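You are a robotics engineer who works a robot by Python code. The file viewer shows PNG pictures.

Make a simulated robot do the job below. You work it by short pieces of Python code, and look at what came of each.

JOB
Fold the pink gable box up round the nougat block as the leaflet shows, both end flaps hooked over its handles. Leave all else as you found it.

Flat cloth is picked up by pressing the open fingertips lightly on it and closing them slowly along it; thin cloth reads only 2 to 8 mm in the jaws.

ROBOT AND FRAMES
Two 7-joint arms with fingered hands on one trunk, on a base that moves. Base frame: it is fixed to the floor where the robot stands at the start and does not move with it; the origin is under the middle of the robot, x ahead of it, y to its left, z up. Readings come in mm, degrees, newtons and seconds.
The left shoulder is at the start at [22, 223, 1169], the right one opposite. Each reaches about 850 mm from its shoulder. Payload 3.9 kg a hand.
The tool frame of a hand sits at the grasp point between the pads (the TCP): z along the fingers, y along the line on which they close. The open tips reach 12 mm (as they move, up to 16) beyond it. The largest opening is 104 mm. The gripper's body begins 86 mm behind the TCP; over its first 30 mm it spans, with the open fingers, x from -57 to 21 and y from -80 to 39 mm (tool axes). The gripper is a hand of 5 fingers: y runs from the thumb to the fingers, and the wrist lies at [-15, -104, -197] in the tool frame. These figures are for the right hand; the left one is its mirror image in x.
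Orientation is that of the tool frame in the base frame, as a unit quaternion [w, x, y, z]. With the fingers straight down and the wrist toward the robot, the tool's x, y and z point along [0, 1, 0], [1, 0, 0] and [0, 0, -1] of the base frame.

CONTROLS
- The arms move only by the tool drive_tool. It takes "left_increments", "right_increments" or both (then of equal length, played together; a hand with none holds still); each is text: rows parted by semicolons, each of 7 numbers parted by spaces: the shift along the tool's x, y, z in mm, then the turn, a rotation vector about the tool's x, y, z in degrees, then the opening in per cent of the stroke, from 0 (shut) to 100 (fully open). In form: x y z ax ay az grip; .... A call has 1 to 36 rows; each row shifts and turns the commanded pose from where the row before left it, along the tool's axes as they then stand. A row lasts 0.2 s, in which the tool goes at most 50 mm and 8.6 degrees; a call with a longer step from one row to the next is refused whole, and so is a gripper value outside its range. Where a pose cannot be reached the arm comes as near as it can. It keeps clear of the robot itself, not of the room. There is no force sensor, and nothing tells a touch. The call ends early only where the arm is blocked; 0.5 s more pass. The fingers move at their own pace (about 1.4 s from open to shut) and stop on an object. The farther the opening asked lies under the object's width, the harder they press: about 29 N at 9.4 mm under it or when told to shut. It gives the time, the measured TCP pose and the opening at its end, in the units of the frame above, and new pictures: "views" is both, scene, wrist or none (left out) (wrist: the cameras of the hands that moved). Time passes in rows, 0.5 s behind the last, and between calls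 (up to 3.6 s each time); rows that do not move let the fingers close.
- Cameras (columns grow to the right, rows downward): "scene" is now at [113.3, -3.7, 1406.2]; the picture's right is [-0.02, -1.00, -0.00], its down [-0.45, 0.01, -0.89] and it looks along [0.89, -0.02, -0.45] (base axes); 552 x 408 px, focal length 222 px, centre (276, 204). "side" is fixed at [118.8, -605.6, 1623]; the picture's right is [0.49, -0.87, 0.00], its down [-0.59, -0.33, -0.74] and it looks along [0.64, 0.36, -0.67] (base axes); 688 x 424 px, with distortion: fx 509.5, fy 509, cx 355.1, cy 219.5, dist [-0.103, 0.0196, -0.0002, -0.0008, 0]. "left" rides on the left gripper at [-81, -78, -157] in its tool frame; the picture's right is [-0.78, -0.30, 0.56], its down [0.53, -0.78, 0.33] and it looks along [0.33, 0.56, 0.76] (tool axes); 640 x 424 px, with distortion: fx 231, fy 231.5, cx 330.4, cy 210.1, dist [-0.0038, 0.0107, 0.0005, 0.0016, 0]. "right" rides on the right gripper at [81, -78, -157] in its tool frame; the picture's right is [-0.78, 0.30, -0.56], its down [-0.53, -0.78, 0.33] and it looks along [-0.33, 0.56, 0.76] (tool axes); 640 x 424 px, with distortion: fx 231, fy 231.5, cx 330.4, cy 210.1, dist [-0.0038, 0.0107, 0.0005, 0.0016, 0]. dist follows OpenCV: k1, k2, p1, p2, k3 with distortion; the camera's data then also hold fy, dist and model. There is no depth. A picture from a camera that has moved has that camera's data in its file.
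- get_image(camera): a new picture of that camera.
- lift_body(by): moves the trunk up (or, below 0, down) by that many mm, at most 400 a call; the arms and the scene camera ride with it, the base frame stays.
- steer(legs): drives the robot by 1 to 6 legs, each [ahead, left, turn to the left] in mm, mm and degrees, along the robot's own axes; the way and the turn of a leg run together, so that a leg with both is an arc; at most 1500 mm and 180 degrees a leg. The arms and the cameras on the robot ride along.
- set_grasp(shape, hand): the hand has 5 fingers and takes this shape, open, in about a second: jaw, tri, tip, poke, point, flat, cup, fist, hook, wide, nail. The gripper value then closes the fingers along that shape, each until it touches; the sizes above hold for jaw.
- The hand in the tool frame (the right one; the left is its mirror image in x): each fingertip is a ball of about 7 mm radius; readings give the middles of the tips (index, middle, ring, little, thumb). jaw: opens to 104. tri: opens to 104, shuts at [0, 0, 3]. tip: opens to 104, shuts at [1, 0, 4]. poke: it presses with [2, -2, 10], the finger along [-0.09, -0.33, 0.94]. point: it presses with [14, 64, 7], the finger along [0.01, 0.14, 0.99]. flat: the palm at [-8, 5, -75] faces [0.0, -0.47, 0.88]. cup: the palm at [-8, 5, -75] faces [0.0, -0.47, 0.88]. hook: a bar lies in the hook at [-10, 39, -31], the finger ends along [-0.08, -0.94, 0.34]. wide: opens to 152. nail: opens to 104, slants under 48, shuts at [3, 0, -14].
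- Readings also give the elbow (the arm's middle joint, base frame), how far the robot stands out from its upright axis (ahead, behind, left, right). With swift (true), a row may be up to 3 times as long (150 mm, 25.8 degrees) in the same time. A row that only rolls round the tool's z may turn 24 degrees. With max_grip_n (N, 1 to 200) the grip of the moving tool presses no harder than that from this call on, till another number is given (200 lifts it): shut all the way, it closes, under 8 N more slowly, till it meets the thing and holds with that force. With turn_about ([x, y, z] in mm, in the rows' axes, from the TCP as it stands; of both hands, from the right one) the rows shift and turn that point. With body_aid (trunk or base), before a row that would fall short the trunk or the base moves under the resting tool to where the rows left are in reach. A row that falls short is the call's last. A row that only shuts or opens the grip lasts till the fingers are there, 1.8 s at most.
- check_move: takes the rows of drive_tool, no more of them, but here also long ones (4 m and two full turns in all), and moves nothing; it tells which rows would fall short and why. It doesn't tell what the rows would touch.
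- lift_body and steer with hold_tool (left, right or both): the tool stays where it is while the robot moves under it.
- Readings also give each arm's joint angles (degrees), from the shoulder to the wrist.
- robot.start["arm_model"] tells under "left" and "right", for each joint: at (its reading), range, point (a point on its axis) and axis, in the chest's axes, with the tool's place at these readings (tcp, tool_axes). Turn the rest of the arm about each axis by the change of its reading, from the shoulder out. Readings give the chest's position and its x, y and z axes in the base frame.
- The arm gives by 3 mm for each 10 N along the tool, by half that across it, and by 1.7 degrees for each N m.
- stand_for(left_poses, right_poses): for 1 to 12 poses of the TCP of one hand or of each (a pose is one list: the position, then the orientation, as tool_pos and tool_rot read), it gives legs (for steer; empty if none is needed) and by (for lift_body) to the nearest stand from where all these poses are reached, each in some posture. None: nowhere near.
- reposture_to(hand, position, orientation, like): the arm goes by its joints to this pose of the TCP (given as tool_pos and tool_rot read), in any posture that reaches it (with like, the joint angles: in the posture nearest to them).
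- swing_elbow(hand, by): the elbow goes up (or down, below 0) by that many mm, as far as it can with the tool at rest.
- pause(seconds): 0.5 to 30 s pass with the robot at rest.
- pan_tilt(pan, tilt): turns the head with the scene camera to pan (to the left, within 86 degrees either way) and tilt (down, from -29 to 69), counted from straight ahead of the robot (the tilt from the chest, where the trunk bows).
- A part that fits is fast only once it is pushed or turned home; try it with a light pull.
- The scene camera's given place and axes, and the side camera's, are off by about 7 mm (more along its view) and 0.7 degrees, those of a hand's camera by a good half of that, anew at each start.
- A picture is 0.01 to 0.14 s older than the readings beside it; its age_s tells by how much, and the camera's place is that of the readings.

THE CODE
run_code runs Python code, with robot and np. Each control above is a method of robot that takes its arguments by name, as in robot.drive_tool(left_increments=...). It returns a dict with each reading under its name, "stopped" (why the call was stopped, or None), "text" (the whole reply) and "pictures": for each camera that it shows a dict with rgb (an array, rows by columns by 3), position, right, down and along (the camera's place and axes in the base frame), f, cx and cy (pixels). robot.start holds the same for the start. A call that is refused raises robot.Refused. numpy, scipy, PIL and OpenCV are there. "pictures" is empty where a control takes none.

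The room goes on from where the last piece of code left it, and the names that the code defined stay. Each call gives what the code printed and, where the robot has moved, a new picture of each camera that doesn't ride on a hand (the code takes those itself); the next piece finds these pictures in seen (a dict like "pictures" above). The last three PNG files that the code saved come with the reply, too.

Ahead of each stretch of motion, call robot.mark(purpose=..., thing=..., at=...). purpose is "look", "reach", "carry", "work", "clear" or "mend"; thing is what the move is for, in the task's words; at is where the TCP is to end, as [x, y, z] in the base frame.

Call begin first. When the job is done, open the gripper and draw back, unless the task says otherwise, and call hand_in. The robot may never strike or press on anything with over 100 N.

Request:
begin()

```text
The code runs in /workdir/runs/start0.
t: 0.0
left_tool_pos: [481.0, 149.4, 953.4]
left_tool_rot: [-0.002, 0.708, 0.707, 0.001]
left_opening: 103.7
left_shape: jaw
left_fingertips: [[-6.5, 57.9, 2.6], [10.7, 58.9, 3.1], [27.4, 60.0, -0.4], [43.2, 57.0, -18.7], [0.8, -59.4, 2.2]]
left_joint angles: [34.8, 1.5, -12.2, 118.4, 0.5, -113.6, 12.5]
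left_elbow: [214.4, 226.0, 902.6]
right_tool_pos: [407.9, -247.4, 987.7]
right_tool_rot: [0.0, 0.707, 0.707, 0.0]
right_opening: 103.2
right_shape: jaw
right_fingertips: [[6.1, 58.4, 2.8], [-11.1, 59.0, 3.9], [-27.5, 60.1, -0.2], [-43.6, 57.2, -19.5], [-0.1, -58.7, 2.1]]
right_joint angles: [59.0, 64.2, -47.6, 134.1, -125.0, 89.8, -121.0]
right_elbow: [158.5, -511.0, 1095.9]
trunk travel left (down, up): [-284.0, 107.0]
robot x, y, heading: [-2.4, -2.3, 0.1]
stands out: [556.0, 376.0, 283.0, 587.0]
chest position: [-15.9, -1.5, 1169.7]
chest axes: [[0.9991, 0.0001, -0.0436], [0.0, 1.0, 0.0012], [0.0436, -0.0012, 0.999]]
head pan, tilt: [-1.2, 24.5]
at 0 s; pictures: scene, side
```

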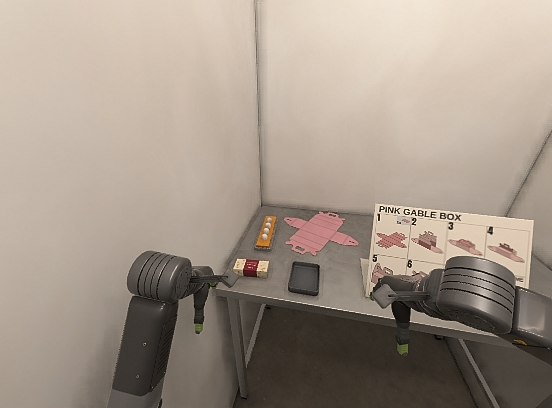

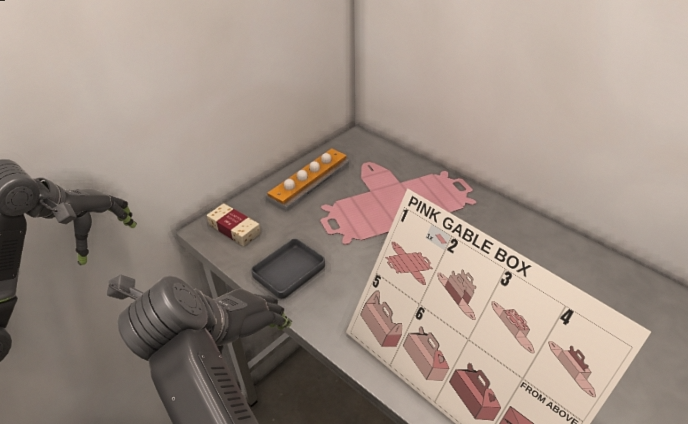

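```python
import numpy as np, cv2
from PIL import Image
print(robot.start.keys())
print(robot.start['arm_model'])
for k,v in robot.start['pictures'].items():
    print(k,{a:b for a,b in v.items() if a!='rgb'})
def save(img,name,box=None,s=1):
    im=Image.fromarray(img)
    if box: im=im.crop(box)
    im=im.resize((int(im.width*s),int(im.height*s)),Image.LANCZOS)
    im.save(name)
P=robot.start['pictures']
save(P['side']['rgb'],'a.png',(330,170,688,424),4)
r=robot.get_image(camera='right'); print(r.keys()); print(r['text'])
save(r['pictures']['right']['rgb'],'b.png',None,2)
l=robot.get_image(camera='left')
save(l['pictures']['left']['rgb'],'c.png',None,2)
```

```text
dict_keys(['stopped', 'text', 't', 'left_tool_pos', 'left_tool_rot', 'left_opening', 'left_shape', 'left_fingertips', 'left_joint angles', 'left_elbow', 'right_tool_pos', 'right_tool_rot', 'right_opening', 'right_shape', 'right_fingertips', 'right_joint angles', 'right_elbow', 'trunk travel left (down, up)', 'robot x, y, heading', 'stands out', 'chest position', 'chest axes', 'head pan, tilt', 'pictures', 'arm_model'])
{'left': {'at': [34.85, 1.49, -12.18, 118.37, 0.52, -113.56, 12.46], 'range': [[-66.0, 170.0], [-23.0, 147.0], [-147.0, 147.0], [2.0, 144.0], [-164.0, 164.0], [-115.0, 115.0], [-172.0, 172.0]], 'point': [[39.1, 154.9, 0.4], [39.1, 224.4, 0.3], [95.3, 226.9, -80.3], [242.6, 228.4, -257.2], [302.5, 207.8, -181.4], [392.3, 167.3, -0.9], [427.3, 167.3, -43.3]], 'axis': [[-0.0001, -1.0, 0.0012], [0.8203, 0.0006, 0.572], [-0.5718, -0.0249, 0.82], [-0.1585, -0.9773, -0.1403], [-0.4366, 0.1968, -0.8779], [-0.1665, -0.9766, -0.1362], [-0.636, 0.0008, 0.7717]], 'slides': [False, False, False, False, False, False, False], 'tcp': [505.2, 152.1, -193.4], 'tool_axes': [[0.0, 1.0, -0.0011], [0.9991, 0.0001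, 0.0435], [0.0435, -0.0011, -0.9991]]}, 'right': {'at': [58.97, 64.23, -47.57, 134.09, -125.03, 89.82, -121.02], 'range': [[-66.0, 170.0], [-23.0, 147.0], [-147.0, 147.0], [2.0, 144.0], [-164.0, 164.0], [-115.0, 115.0], [-172.0, 172.0]], 'point': [[39.1, -152.2, 0.8], [39.1, -221.7, 0.9], [75.7, -310.2, -21.0], [179.6, -510.3, -67.4], [236.3, -435.8, -36.0], [318.5, -259.5, 30.7], [353.5, -259.6, -11.7]], 'axis': [[-0.0001, -1.0, 0.0012], [-0.5149, -0.001, -0.8573], [0.3727, -0.9008, -0.2228], [-0.1408, -0.2922, 0.9459], [0.3994, 0.8575, 0.3243], [-0.661, 0.5145, -0.5462], [0.6365, -0.0011, -0.7713]], 'slides': [False, False, False, False, False, False, False], 'tcp': [431.5, -244.8, -161.7], 'tool_axes': [[0.0, 1.0, -0.0015], [0.999, 0.0001, 0.0441], [0.0441, -0.0015, -0.999]]}}
scene {'position': array([ 113.3,   -3.7, 1406.2]), 'right': array([-2.080e-02, -9.998e-01, -3.000e-04]), 'down': array([-0.454 ,  0.0097, -0.8909]), 'along': array([ 0.8907, -0.0184, -0.4542]), 'f': 222.5, 'cx': 276.0, 'cy': 204.0, 'age_s': 0.053}
right {'position': array([ 330.4, -165.4, 1145.4]), 'right': array([ 0.2967, -0.7773,  0.5548]), 'down': array([-0.7768, -0.5344, -0.3332]), 'along': array([ 0.5555, -0.3322, -0.7623]), 'f': 231.0, 'cx': 330.4, 'cy': 210.1, 'fy': 231.5, 'dist': array([-0.0038,  0.0107,  0.0005,  0.0016,  0.    ]), 'model': 'radial', 'age_s': 0.033}
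left {'position': array([ 402.4,   68. , 1111.7]), 'right': array([-0.2964, -0.7749, -0.5582]), 'down': array([-0.7773,  0.5354, -0.3304]), 'along': array([ 0.5548,  0.3359, -0.7611]), 'f': 231.0, 'cx': 330.4, 'cy': 210.1, 'fy': 231.5, 'dist': array([-0.0038,  0.0107,  0.0005,  0.0016,  0.    ]), 'model': 'radial', 'age_s': 0.032}
side {'position': array([ 118.8, -605.6, 1623. ]), 'right': array([ 0.4927, -0.8702,  0.    ]), 'down': array([-0.5865, -0.332 , -0.7388]), 'along': array([ 0.6429,  0.364 , -0.6739]), 'f': 509.5, 'cx': 355.1, 'cy': 219.5, 'fy': 509.0, 'dist': array([-0.103 ,  0.0196, -0.0002, -0.0008,  0.    ]), 'model': 'radial', 'age_s': 0.115}
dict_keys(['stopped', 'text', 'taken', 'pictures'])
taken
at 0 s; pictures: a.png, b.png, c.png
```

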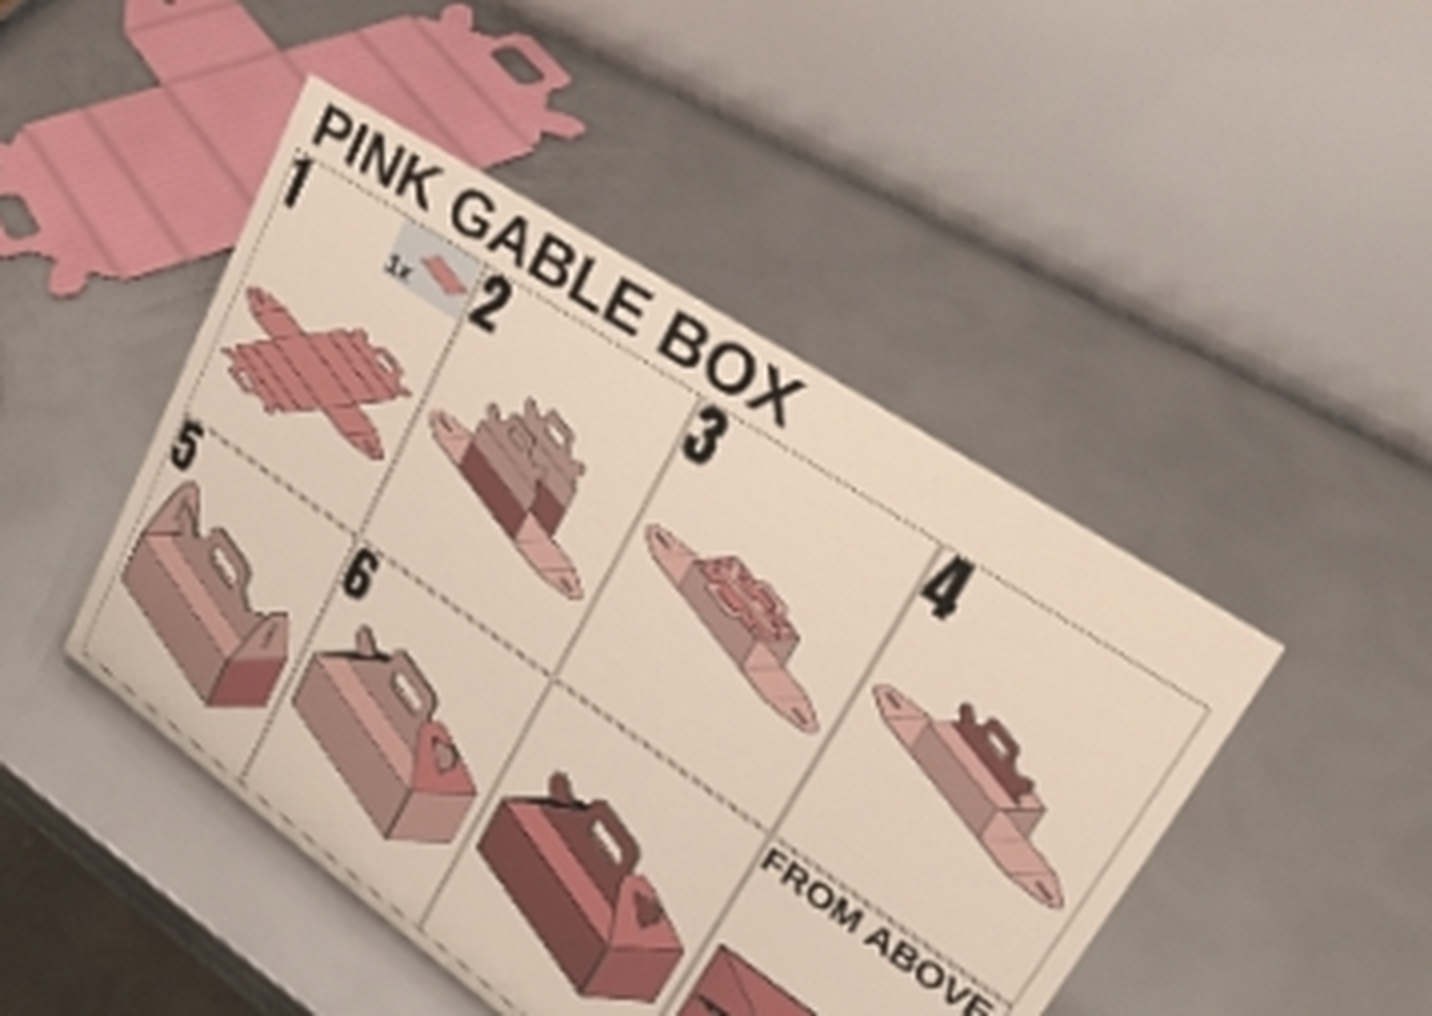

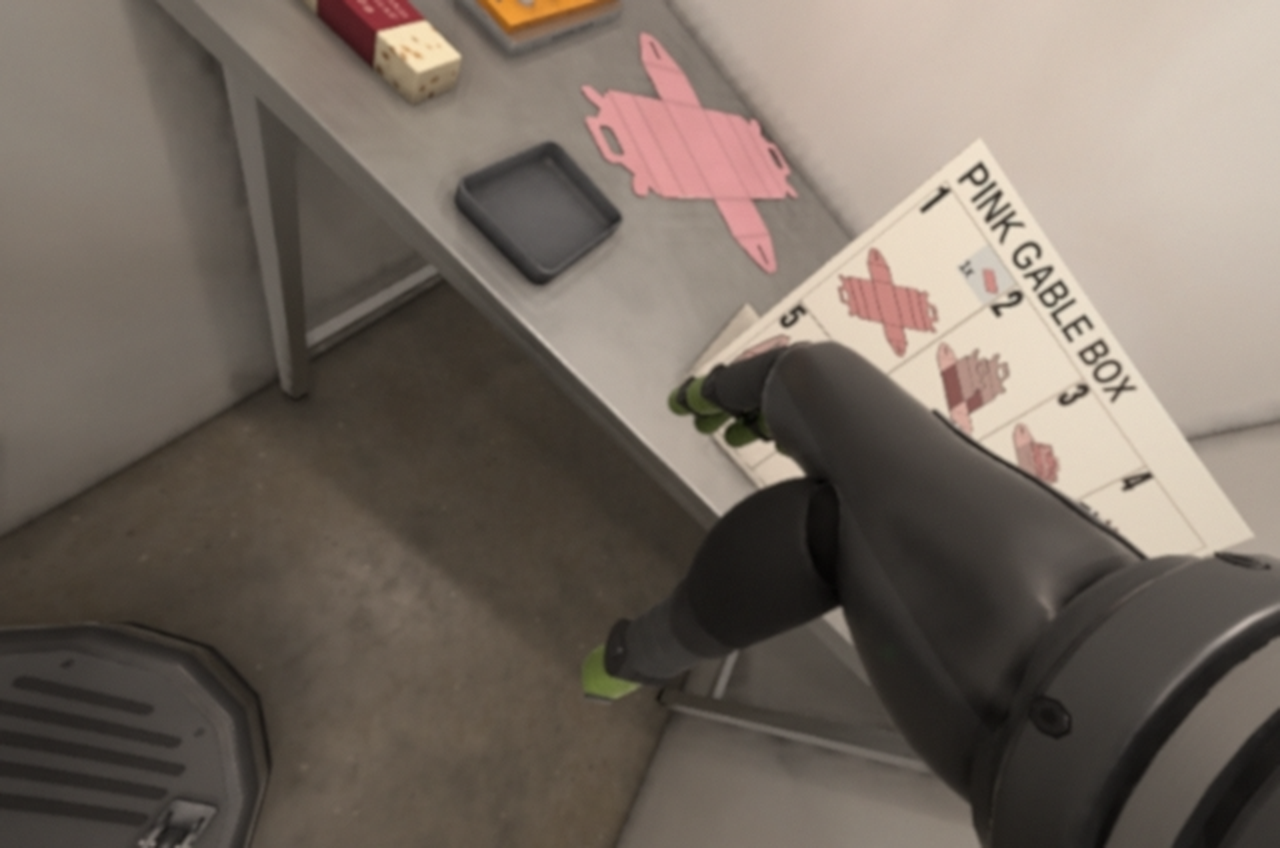

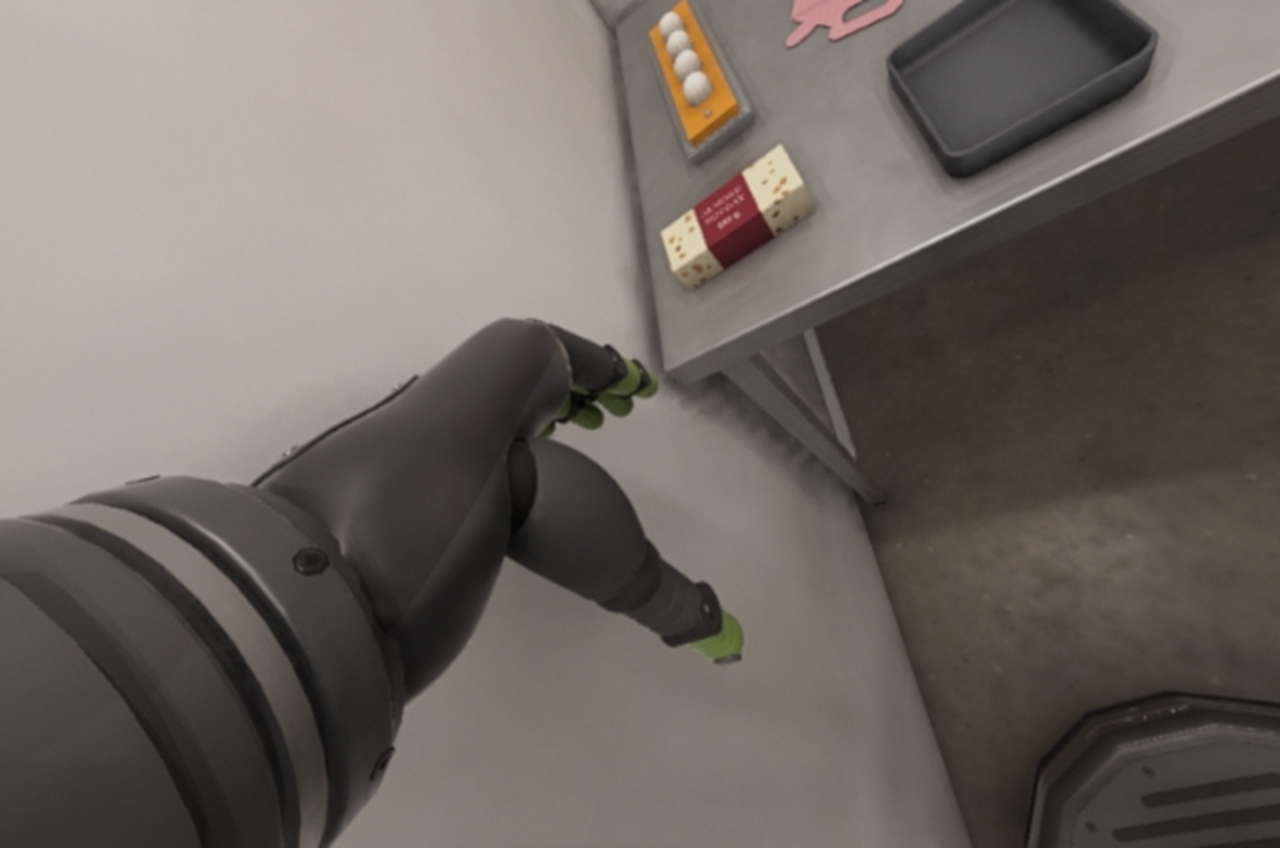

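```python
P0=dict(P); P0['right']=r['pictures']['right']; P0['left']=l['pictures']['left']
save(P0['side']['rgb'],'a.png',(170,110,490,310),5)
save(P0['scene']['rgb'],'b.png',(205,190,385,320),8)
save(P0['right']['rgb'],'c.png',(200,0,420,150),7)
```

```text
at 0 s; pictures: a.png, b.png, c.png
```

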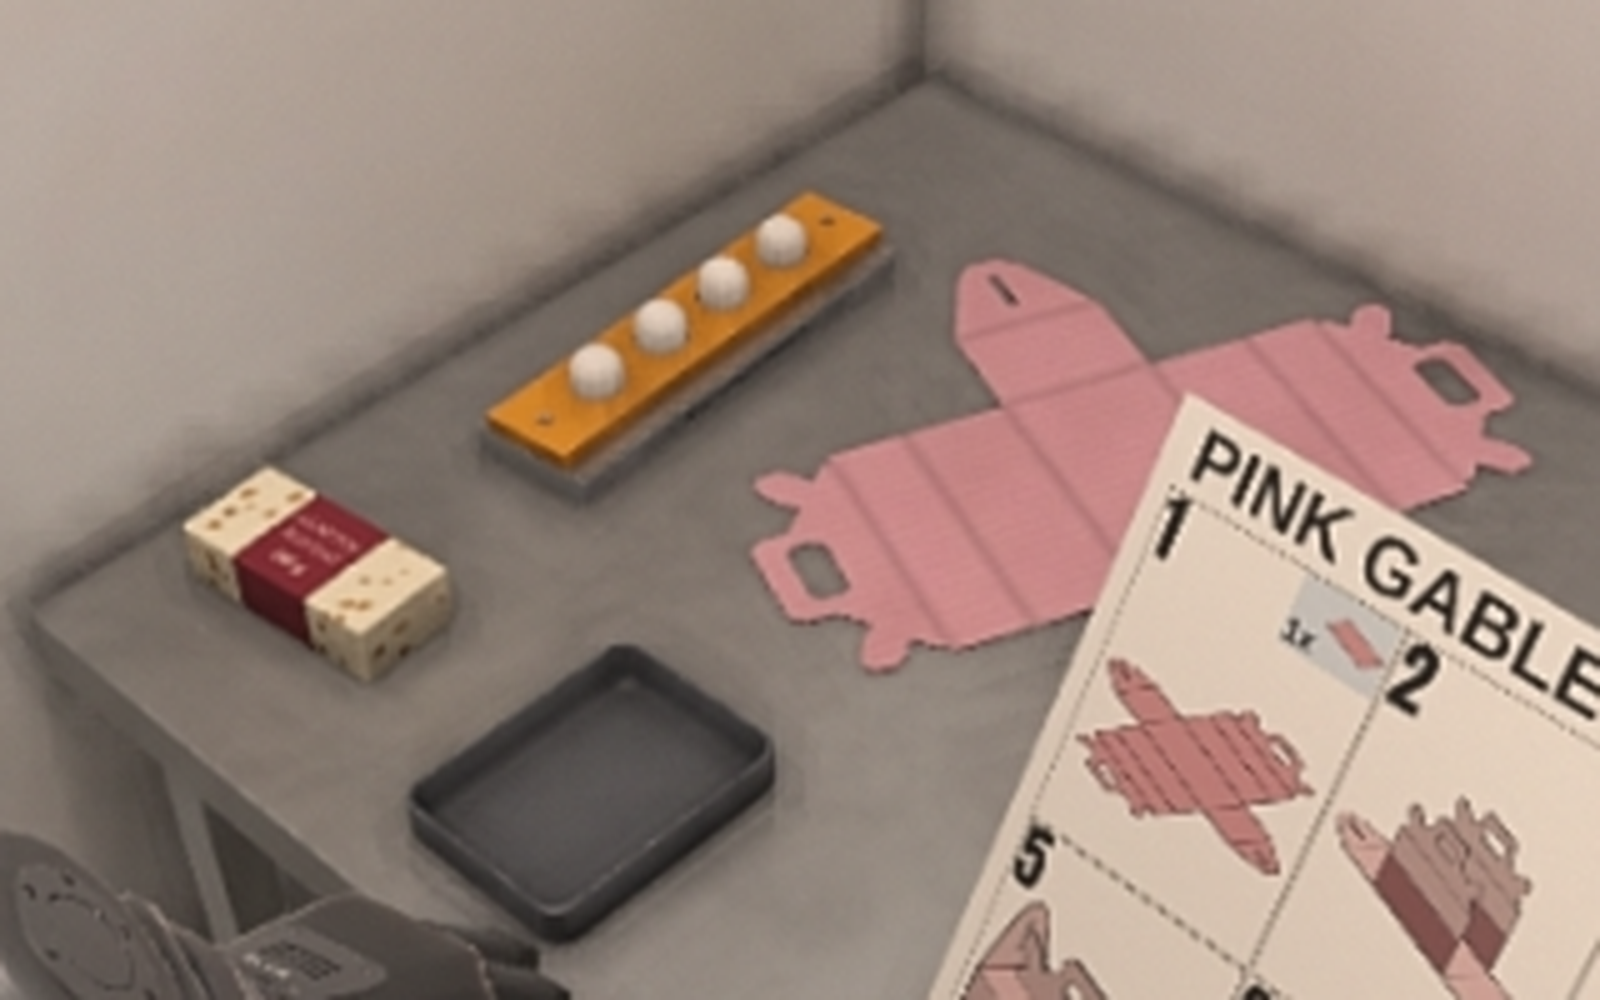

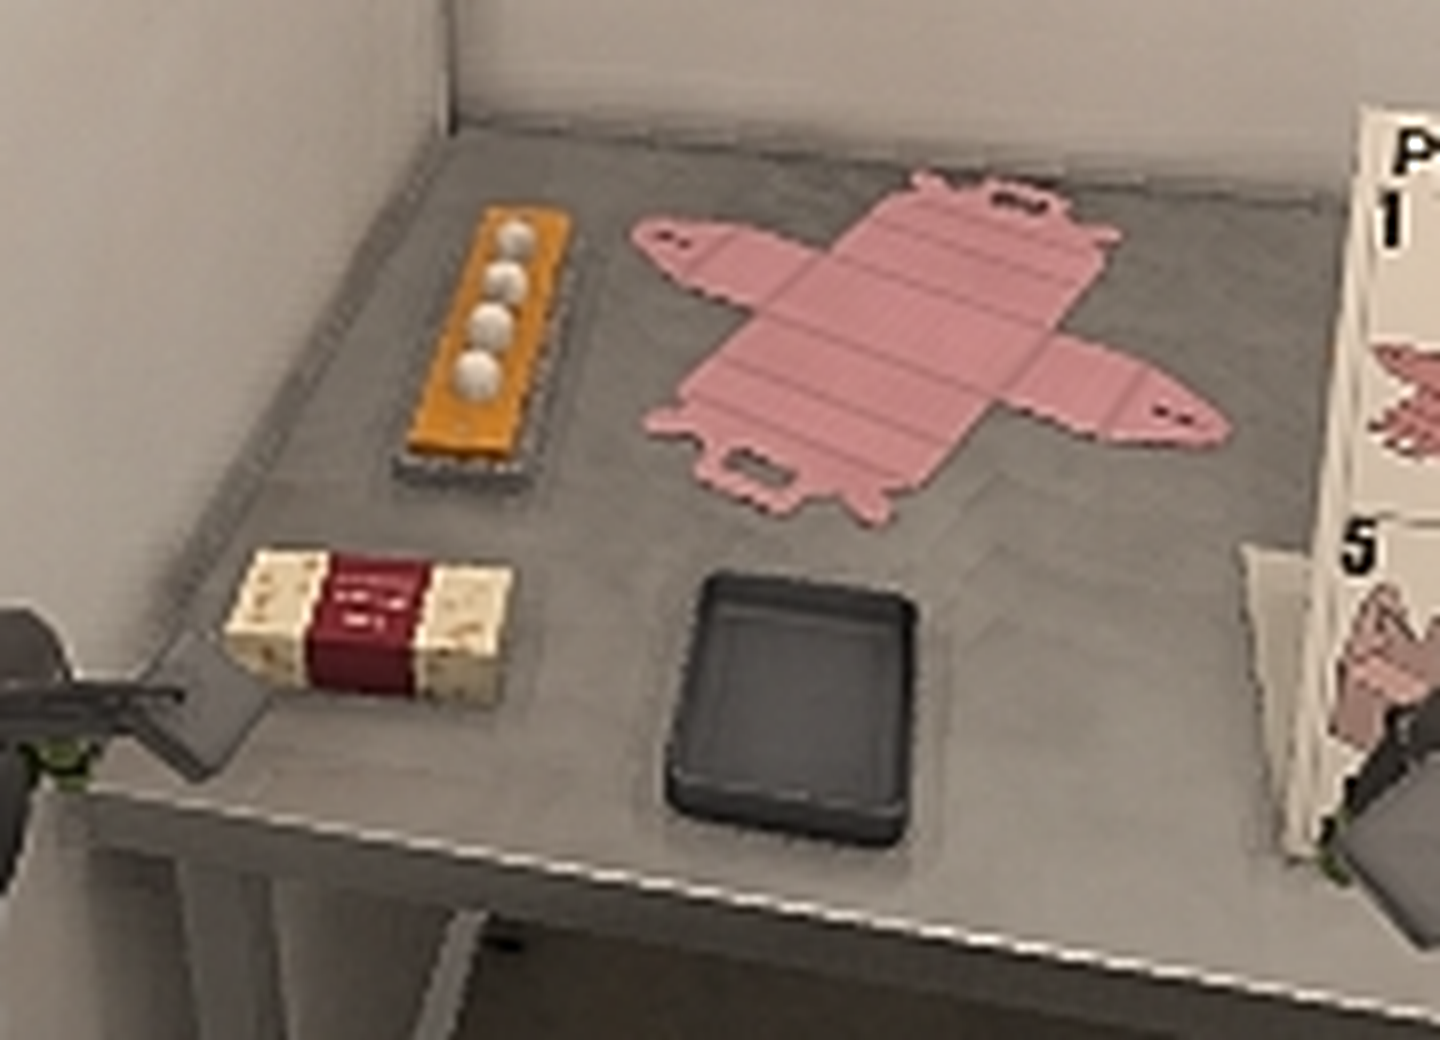

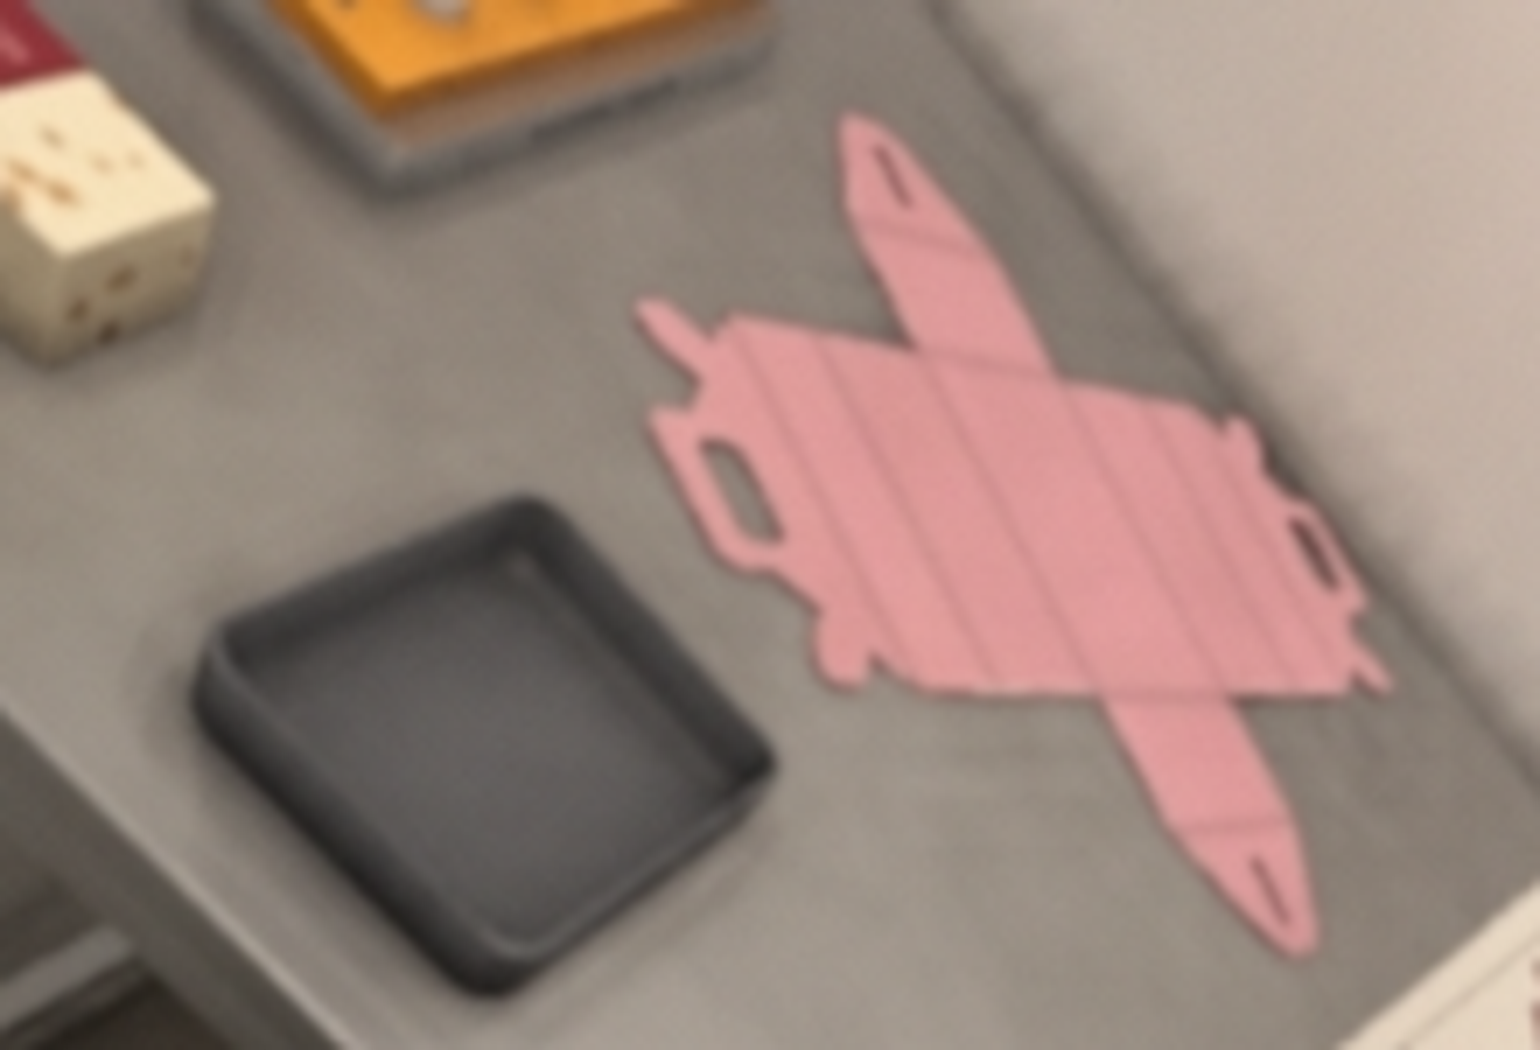

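```python
from scipy.spatial.transform import Rotation as Rot
from scipy.optimize import least_squares
np.set_printoptions(precision=1,suppress=True,linewidth=160)
def Kd(c):
    K=np.array([[c['f'],0,c['cx']],[0,c.get('fy',c['f']),c['cy']],[0,0,1.]])
    return K,np.array(c.get('dist',np.zeros(5)),float)
def Rc(c):
    R=np.array([c['right'],c['down'],c['along']],float)
    U,S,Vt=np.linalg.svd(R); return U@Vt
def ray(c,u,v):
    K,d=Kd(c)
    p=cv2.undistortPoints(np.array([[[u,v]]],float),K,d)[0,0]
    w=Rc(c).T@np.array([p[0],p[1],1]); return np.array(c['position'],float),w/np.linalg.norm(w)
def proj(c,X):
    X=np.atleast_2d(np.array(X,float)); K,d=Kd(c)
    Y=(X-c['position'])@Rc(c).T
    return cv2.projectPoints(Y,np.zeros(3),np.zeros(3),K,d)[0][:,0]
def onz(c,u,v,z):
    o,w=ray(c,u,v); return o+w*(z-o[2])/w[2]
def tri(obs):
    A=np.zeros((3,3));b=np.zeros(3)
    for c,u,v in obs:
        o,w=ray(c,u,v);M=np.eye(3)-np.outer(w,w);A+=M;b+=M@o
    X=np.linalg.solve(A,b)
    return X,[np.round(proj(c,X)[0]-[u,v],1) for c,u,v in obs]
sd=lambda x,y:(P0['side'],170+x/5,110+y/5)
sc=lambda x,y:(P0['scene'],205+x/8,190+y/8)
rt=lambda x,y:(P0['right'],200+x/7,y/7)
lf=lambda x,y:(P0['left'],x/2,y/2)
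pts={'base near-left':[sd(1002,405),sc(755,312),rt(918,352)],
'base far-left':[sd(1150,362),sc(828,250),rt(1058,380)],
'base near-right':[sc(1000,402),rt(1100,692)],
'base far-right':[sc(1057,330),rt(1226,697)],
'left tip':[sd(985,262),sc(632,230),rt(848,115)],
'right tip':[sc(1230,432),rt(1302,955)],
'near left ear':[sd(755,483),sc(643,425),rt(640,302),lf(787,45)],
'near right ear':[sd(875,672),sc(885,524),rt(845,688)],
'far left ear':[sd(1378,305),sc(917,172),rt(1236,417)],
'far right ear':[sd(1530,462),sc(1120,235),rt(1390,692)],
'nougat top near right':[sd(362,640),sc(498,652),rt(65,255),lf(805,183)],
'nougat top far right':[sd(448,568),sc(515,568),rt(214,195),lf(781,145)],
'nougat top near left':[sd(184,525),sc(226,630),lf(674,268)],
'nougat top far left':[sd(268,467),sc(258,549),lf(661,230)],
'nougat bot near right':[sd(370,682),sc(497,705),rt(50,362),lf(815,207)],
'table near left':[sd(32,608),lf(668,372)],
'table far left':[sd(930,78),sc(455,135)],
}
for k,o in pts.items(): print(k,*tri(o))
```

```text
base near-left [1018.4 -140.7  806.2] [array([-0.1, -2.2]), array([1. , 0.2]), array([-1.8,  0.8])]
base far-left [1082.7 -192.9  809.4] [array([-0.2, -1.9]), array([0.6, 0.3]), array([-0.9,  0.8])]
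base near-right [ 919.  -263.7  814. ] [array([ 0.6, -0.5]), array([-1.3,  0. ])]
base far-right [ 997.8 -317.2  807.2] [array([ 0.5, -0.3]), array([-1. , -0.1])]
left tip [1128.3  -69.   800.7] [array([-0.8, -2. ]), array([ 0.4, -0.1]), array([-0.6,  2.3])]
right tip [ 908.  -392.5  798.4] [array([ 0.8, -0.3]), array([-1.2, -0.5])]
near left ear [896.1 -67.3 816.6] [array([-1., -3.]), array([ 1.6, -0.1]), array([-0.2,  0.8]), array([0.2, 3.9])]
near right ear [ 818.7 -183.9  808.7] [array([ 0.3, -2.3]), array([1.2, 0.3]), array([-2.2,  0.4])]
far left ear [1197.5 -273.6  803. ] [array([-0.5, -2.3]), array([0.6, 0.1]), array([-1.1,  1.4])]
far right ear [1106.4 -392.7  806. ] [array([-0.1, -1.5]), array([ 1.4, -0.1]), array([-2.1, -0.2])]
nougat top near right [695.5   9.3 844.9] [array([-1.1, -3.8]), array([1.6, 0.4]), array([1.2, 2.1]), array([-0.2,  4.1])]
nougat top far right [748.9   3.  845.6] [array([-1.2, -2.9]), array([1.3, 0.2]), array([1.3, 1.9]), array([-0.3,  3.4])]
nougat top near left [713.  127.1 845.2] [array([-0.3, -2.9]), array([ 2.3, -0. ]), array([-0.2,  4.8])]
nougat top far left [764.3 120.4 845.9] [array([-0.5, -3. ]), array([2. , 0.2]), array([0.2, 4.2])]
nougat bot near right [696.    9.9 816.5] [array([-0.8, -3.3]), array([ 1.7, -0.3]), array([0.7, 1.5]), array([0.1, 4.8])]
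table near left [653.4 174.8 814.2] [array([ 0.2, -1.4]), array([1.5, 1.3])]
table far left [1293.4   56.3  785.3] [array([-0. , -0.3]), array([0. , 0.1])]
at 0 s; pictures: none, as the robot has not moved
```

```python
save(P0['scene']['rgb'],'a.png',(180,150,552,408),4)
save(P0['side']['rgb'],'b.png',None,2)
```

```text
at 0 s; pictures: a.png, b.png
```

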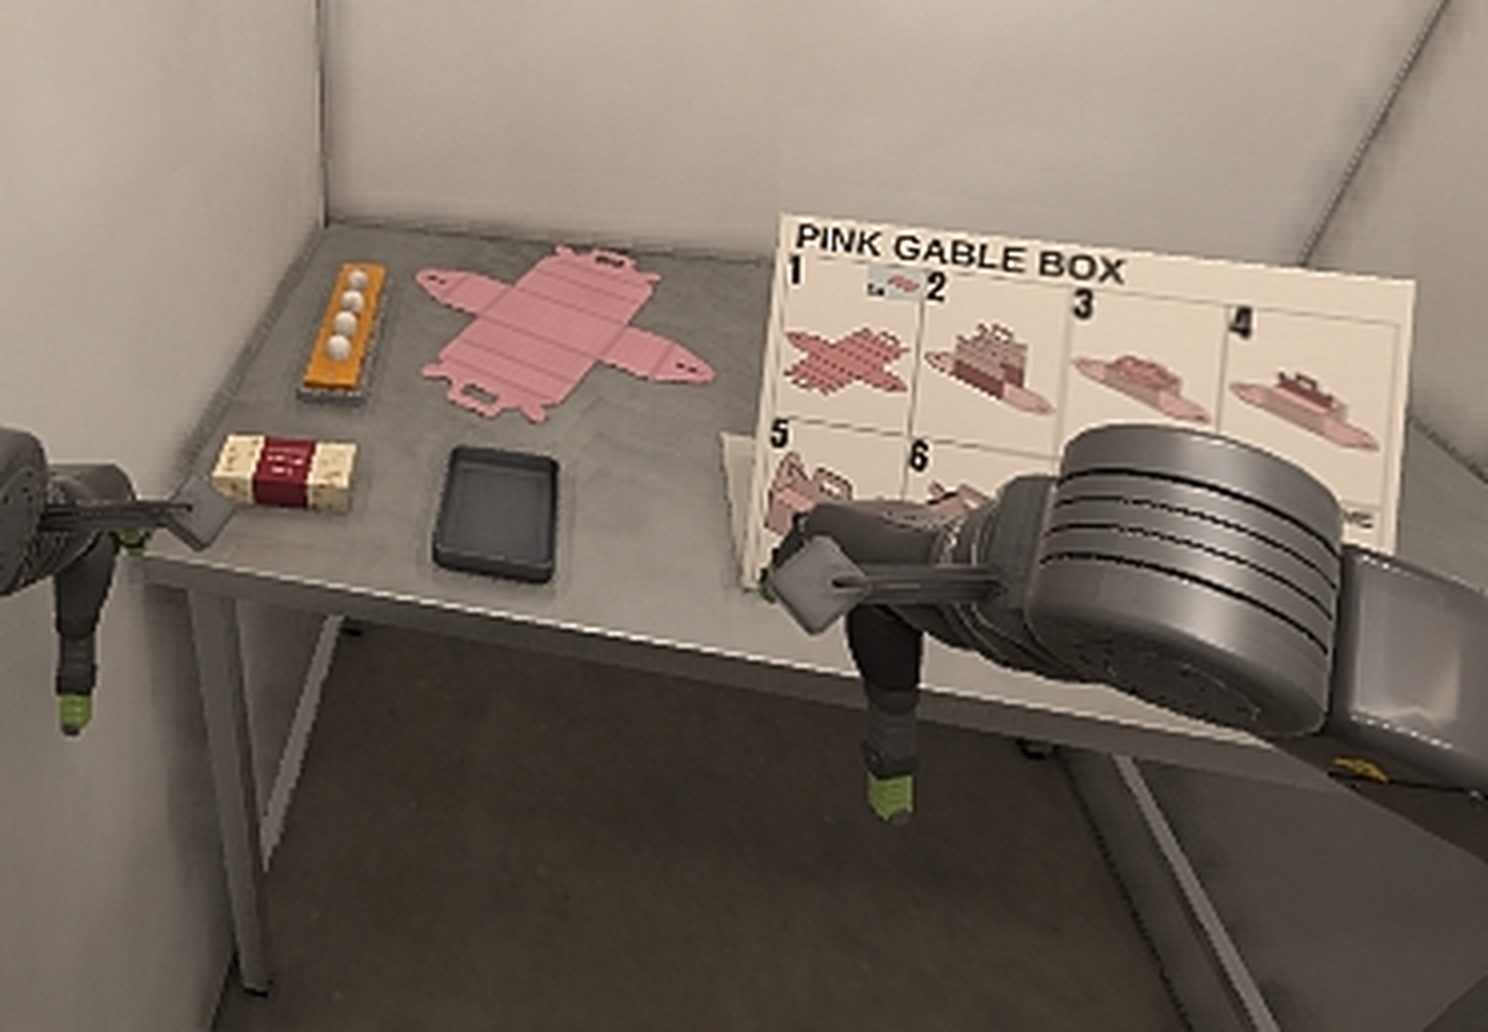

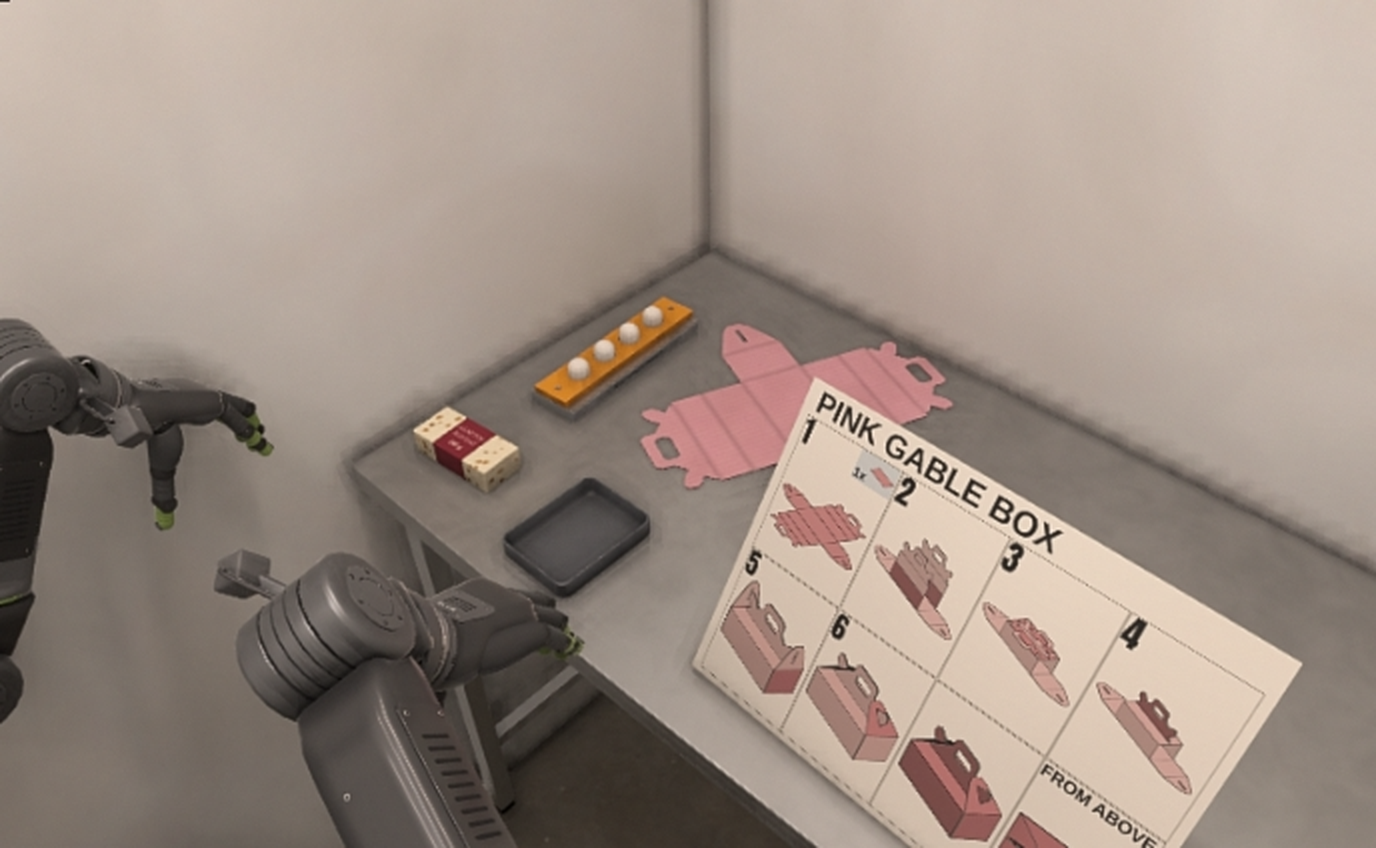

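```python
sc4=lambda x,y:(P0['scene'],180+x/4,150+y/4)
sd2=lambda x,y:(P0['side'],x/2,y/2)
rt2=lambda x,y:(P0['right'],x/2,y/2)
pts2={'leaf TL':[sc4(781,213),sd2(814,378),rt2(981,139)],
'leaf TR':[sc4(1416,281),sd2(1302,663),rt2(1253,537)],
'leaf BL':[sc4(750,588),sd2(693,665)],
'leaf back-left':[sc4(720,433),rt2(748,304)],
'rack near right':[sd(568,458),sc(510,450),rt(388,97),lf(694,141)],
'rack near left':[sd(487,416),sc(407,444)],
'rack far right':[sd(882,232),sc(572,210)],
'ball1':[sd(597,370),sc(478,373),lf(697,87)],
'ball4':[sd(781,239),sc(517,237),lf(671,24)],
'tray far left':[sd(624,647),sc(712,575),rt(528,497),lf(890,60)],
'tray far right':[sd(770,742),sc(915,595),rt(772,755)],
'tray near left':[sd(413,797),sc(670,772),rt(215,635),lf(955,158)],
'tray near right':[sd(556,910),sc(903,808),rt(505,955),lf(1156,35)],
'leg foot':[sc4(257,990),rt2(294,396),lf(878,500)],
}
for k,o in pts2.items(): print(k,*tri(o))
print('front edge', [onz(*sc4(x,y),812) for x,y in [(150,555),(600,632),(1250,745)]])
print('front edge r', [onz(*rt2(x,y),812) for x,y in [(200,20),(500,300),(715,512)]])
print('back edge', [onz(*sc4(x,y),805) for x,y in [(327,225),(760,262)]],[onz(*sd2(x,y),805) for x,y in [(712,250),(1376,575)]])
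print('left wall floor', [onz(*rt2(x,y),0) for x,y in [(0,535),(280,385),(440,280)]],[onz(*lf(x,y),0) for x,y in [(970,848),(865,510)]])
print('base',[onz(*rt2(x,y),250) for x,y in [(130,625),(215,650),(265,720),(260,800)]],[onz(*lf(x,y),250) for x,y in [(1030,800),(1075,720),(1170,693)]])
```

```text
leaf TL [ 751.9 -347.3 1079.8] [array([ 2.4, -0. ]), array([-0.8, -2.2]), array([-4.7, -0.1])]
leaf TR [ 639.5 -757.7 1078.9] [array([ 3.9, -0.3]), array([-1.8, -0.8]), array([-4.6, -2.5])]
leaf BL [ 608.8 -309.8  811.2] [array([0.3, 0.7]), array([ 0.2, -1.2])]
leaf back-left [ 818.9 -368.7  795.1] [array([ 1.4, -0.5]), array([-2.2, -0.8])]
rack near right [878.3  25.3 815.2] [array([ 1.1, -5.5]), array([-3.2, -0.2]), array([-4.1, -0.3]), array([11.5, -3.9])]
rack near left [860.5  63.6 827.4] [array([ 0. , -1.7]), array([0.3, 1. ])]
rack far right [1090.   -28.5  831.4] [array([-0.1, -2.4]), array([0.4, 1.2])]
ball1 [895.2  21.6 850.9] [array([-0.8, -2.4]), array([1.5, 0.2]), array([0. , 3.4])]
ball4 [1030.9    0.3  853. ] [array([-1. , -2.4]), array([1.6, 0.2]), array([-0.2,  3.3])]
tray far left [754.1 -89.5 835.4] [array([-1.1, -2.8]), array([1.4, 0.1]), array([0.7, 1.2]), array([-1. ,  4.4])]
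tray far right [ 739.1 -178.4  832.4] [array([ 0.1, -2.2]), array([0.5, 0.7]), array([-0.6,  0.8])]
tray near left [638.  -62.6 834.7] [array([-0.9, -3.4]), array([2. , 0.1]), array([0.4, 1.7]), array([-2. ,  5.1])]
tray near right [ 615.6 -153.2  837.8] [array([-0.7, -3.2]), array([ 1.9, -0. ]), array([ 1.7, -0.9]), array([-1.9, 10.7])]
leg foot [689.2 142.2 -12.6] [array([ 1.4, -0. ]), array([ 1. , -1.3]), array([-0.6,  2.1])]
front edge [array([654.9, 182.1, 812. ]), array([ 572.9, -178.8,  812. ]), array([ 476. , -598.8,  812. ])]
front edge r [array([631.2, 122.3, 812. ]), array([ 581.3, -135.4,  812. ]), array([ 521. , -396.5,  812. ])]
back edge [array([1265.3,   55.7,  805. ]), array([1144.8, -532.7,  805. ])] [array([1267.4,   41.6,  805. ]), array([1064.1, -899.6,  805. ])]
left wall floor [array([299.7, 275.2,   0. ]), array([685. , 170.4,   0. ]), array([1132.3,   85. ,    0. ])] [array([132.4, 312. ,   0. ]), array([686.4, 169.5,   0. ])]
base [array([260.9,  19.4, 250. ]), array([262. , -72.8, 250. ]), array([ 209.2, -173.4,  250. ]), array([ 136. , -223.2,  250. ])] [array([223., 162., 250.]), array([283.2,  64.3, 250. ]), array([284.9, -37.3, 250. ])]
at 0 s; pictures: none, as the robot has not moved
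```

```python
AM=robot.start['arm_model']
def q2R(q): return Rot.from_quat([q[1],q[2],q[3],q[0]]).as_matrix()
def R2q(R):
    x,y,z,w=Rot.from_matrix(R).as_quat(); return [float(w),float(x),float(y),float(z)]
def rv(v): return Rot.from_rotvec(np.radians(np.array(v,float))).as_matrix()
def Rz(a): return rv([0,0,a])
def rod(a,t):
    K=np.array([[0,-a[2],a[1]],[a[2],0,-a[0]],[-a[1],a[0],0]]); return np.eye(3)+np.sin(t)*K+(1-np.cos(t))*K@K
for h in AM:
    AM[h]['ax']=np.array([np.array(a)/np.linalg.norm(a) for a in AM[h]['axis']]); AM[h]['pt']=np.array(AM[h]['point'])
def chest_of(s): return np.array(s['chest position'],float),np.array(s['chest axes'],float).T
def fk(h,q,ch):
    m=AM[h];R=np.eye(3);t=np.zeros(3);pts=[];axs=[]
    for i in range(7):
        p=m['pt'][i];pts.append(R@p+t);axs.append(R@m['ax'][i])
        Ri=rod(m['ax'][i],np.radians(q[i]-m['at'][i]))
        t=t+R@(p-Ri@p);R=R@Ri
    tcp=R@np.array(m['tcp'])+t;Rt=R@np.array(m['tool_axes']).T
    cp,cR=ch
    return cR@tcp+cp,cR@Rt,np.array(pts)@cR.T+cp,np.array(axs)@cR.T
S=robot.start
for h in ['left','right']:
    p,R,pts_,ax=fk(h,S[h+'_joint angles'],chest_of(S)); print(p,np.round(R2q(R),3),'\n',pts_)
TH=-12.0; T0=np.array([653,175,0.])
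def toT(p): return Rz(-TH)@(np.array(p,float)-T0)
def frT(p): return Rz(TH)@np.array(p,float)+T0
Rdown=np.array([[0,1,0],[1,0,0],[0,0,-1.]])
def pose(p,R): return [float(x) for x in p]+R2q(R)
for name,kw in [('L blank',dict(left_poses=[pose([1005,-228,850],Rz(-36)@Rdown)])),
 ('both',dict(left_poses=[pose([1100,-90,830],Rz(-36)@Rdown),pose([730,65,830],Rz(-8)@Rdown)],right_poses=[pose([915,-370,830],Rz(-20)@Rdown),pose([1005,-228,900],Rz(-20)@Rdown)])),
 ('far',dict(left_poses=[pose([1150,-330,830],Rz(-36)@Rdown)])),
 ('far r',dict(right_poses=[pose([1150,-330,830],Rz(-10)@Rdown)]))]:
    try:
        x=robot.stand_for(**kw); print(name,{k:v for k,v in x.items() if k!='pictures'})
    except Exception as e: print(name,e)
```

```text
[480.1 150.9 954.3] [-0.   0.7  0.7 -0. ] 
 [[  23.2  153.4 1168.6]
 [  23.2  222.9 1168.6]
 [  75.7  225.5 1085.6]
 [ 215.   227.3  902.3]
 [ 278.2  206.6  975.3]
 [ 375.8  165.8 1151.7]
 [ 408.9  165.9 1107.7]]
[ 408.1 -245.7  989.1] [-0.   0.7  0.7  0. ] 
 [[  23.2 -153.7 1168.6]
 [  23.2 -223.2 1168.6]
 [  58.9 -311.6 1145. ]
 [ 160.8 -511.6 1093.9]
 [ 218.7 -437.1 1122.9]
 [ 303.6 -260.8 1186.2]
 [ 336.7 -260.8 1142.3]]
L blank {'stopped': None, 'text': 'legs: [[450.0, -225.0, 0.0]]\nby: 0.0', 'legs': [[450.0, -225.0, 0.0]], 'by': 0.0}
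both {'stopped': None, 'text': 'legs: [[600.0, -150.0, 0.0]]\nby: 100.0', 'legs': [[600.0, -150.0, 0.0]], 'by': 100.0}
far {'stopped': None, 'text': 'legs: [[450.0, -225.0, 0.0], [0.0, 0.0, -30.0]]\nby: -100.0', 'legs': [[450.0, -225.0, 0.0], [0.0, 0.0, -30.0]], 'by': -100.0}
far r {'stopped': None, 'text': 'legs: [[450.0, -75.0, 0.0], [0.0, 0.0, 15.0]]\nby: -100.0', 'legs': [[450.0, -75.0, 0.0], [0.0, 0.0, 15.0]], 'by': -100.0}
at 0 s; pictures: scene, side
```

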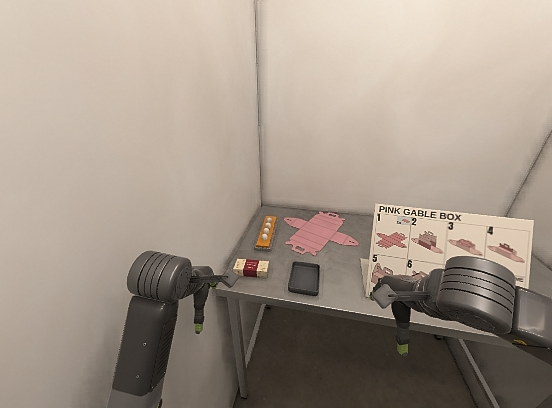

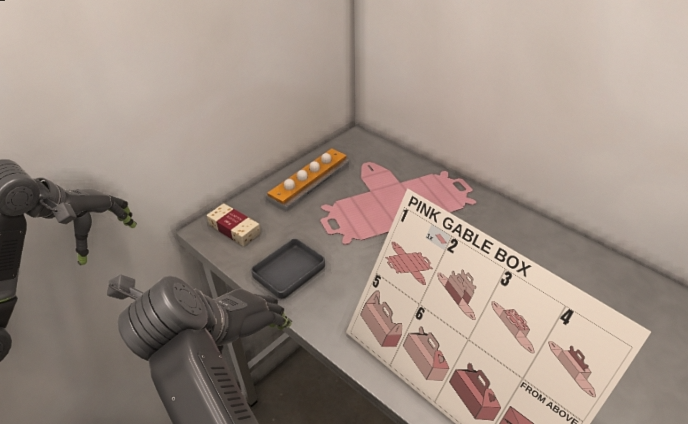

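```python
def rect(c,center,ang,half,z,s=3,img=None):
    # top view: up = direction ang, left = ang+90
    n=int(2*half[0]*s),int(2*half[1]*s)
    jj,ii=np.meshgrid(np.arange(n[0]),np.arange(n[1]))
    lft=half[0]-jj/s; up=half[1]-ii/s
    a=np.radians(ang)
    X=np.stack([center[0]+up*np.cos(a)-lft*np.sin(a),center[1]+up*np.sin(a)+lft*np.cos(a),np.full(up.shape,float(z))],-1).reshape(-1,3)
    Y=(X-c['position'])@Rc(c).T; K,d=Kd(c)
    x=Y[:,0]/Y[:,2];y=Y[:,1]/Y[:,2];r2=x*x+y*y
    f=1+d[0]*r2+d[1]*r2*r2+d[4]*r2**3
    xd=x*f+2*d[2]*x*y+d[3]*(r2+2*x*x);yd=y*f+d[2]*(r2+2*y*y)+2*d[3]*x*y
    u=(K[0,0]*xd+K[0,2]-0.5).reshape(up.shape).astype(np.float32);v=(K[1,1]*yd+K[1,2]-0.5).reshape(up.shape).astype(np.float32)
    u[(Y[:,2]<10).reshape(up.shape)]=-10
    return cv2.remap(c['rgb'] if img is None else img,u,v,cv2.INTER_CUBIC)
def grid(im,half,s,step=50):
    im=im.copy()
    for k in range(-int(half[0]//step),int(half[0]//step)+1):
        x=int((half[0]-k*step)*s); cv2.line(im,(x,0),(x,im.shape[0]),(0,255,255) if k==0 else (60,160,160),1); cv2.putText(im,str(k*step),(x+2,12),0,0.45,(255,255,0),1)
    for k in range(-int(half[1]//step),int(half[1]//step)+1):
        y=int((half[1]-k*step)*s); cv2.line(im,(0,y),(im.shape[1],y),(0,255,255) if k==0 else (60,160,160),1); cv2.putText(im,str(k*step),(2,y-2),0,0.45,(255,255,0),1)
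    return im
for n,k in zip('abc',['side','scene','right']):
    save(grid(rect(P0[k],[1005,-228],-37,(240,240),808,2.5),(240,240),2.5),n+'.png')
```

```text
at 0 s; pictures: a.png, b.png, c.png
```

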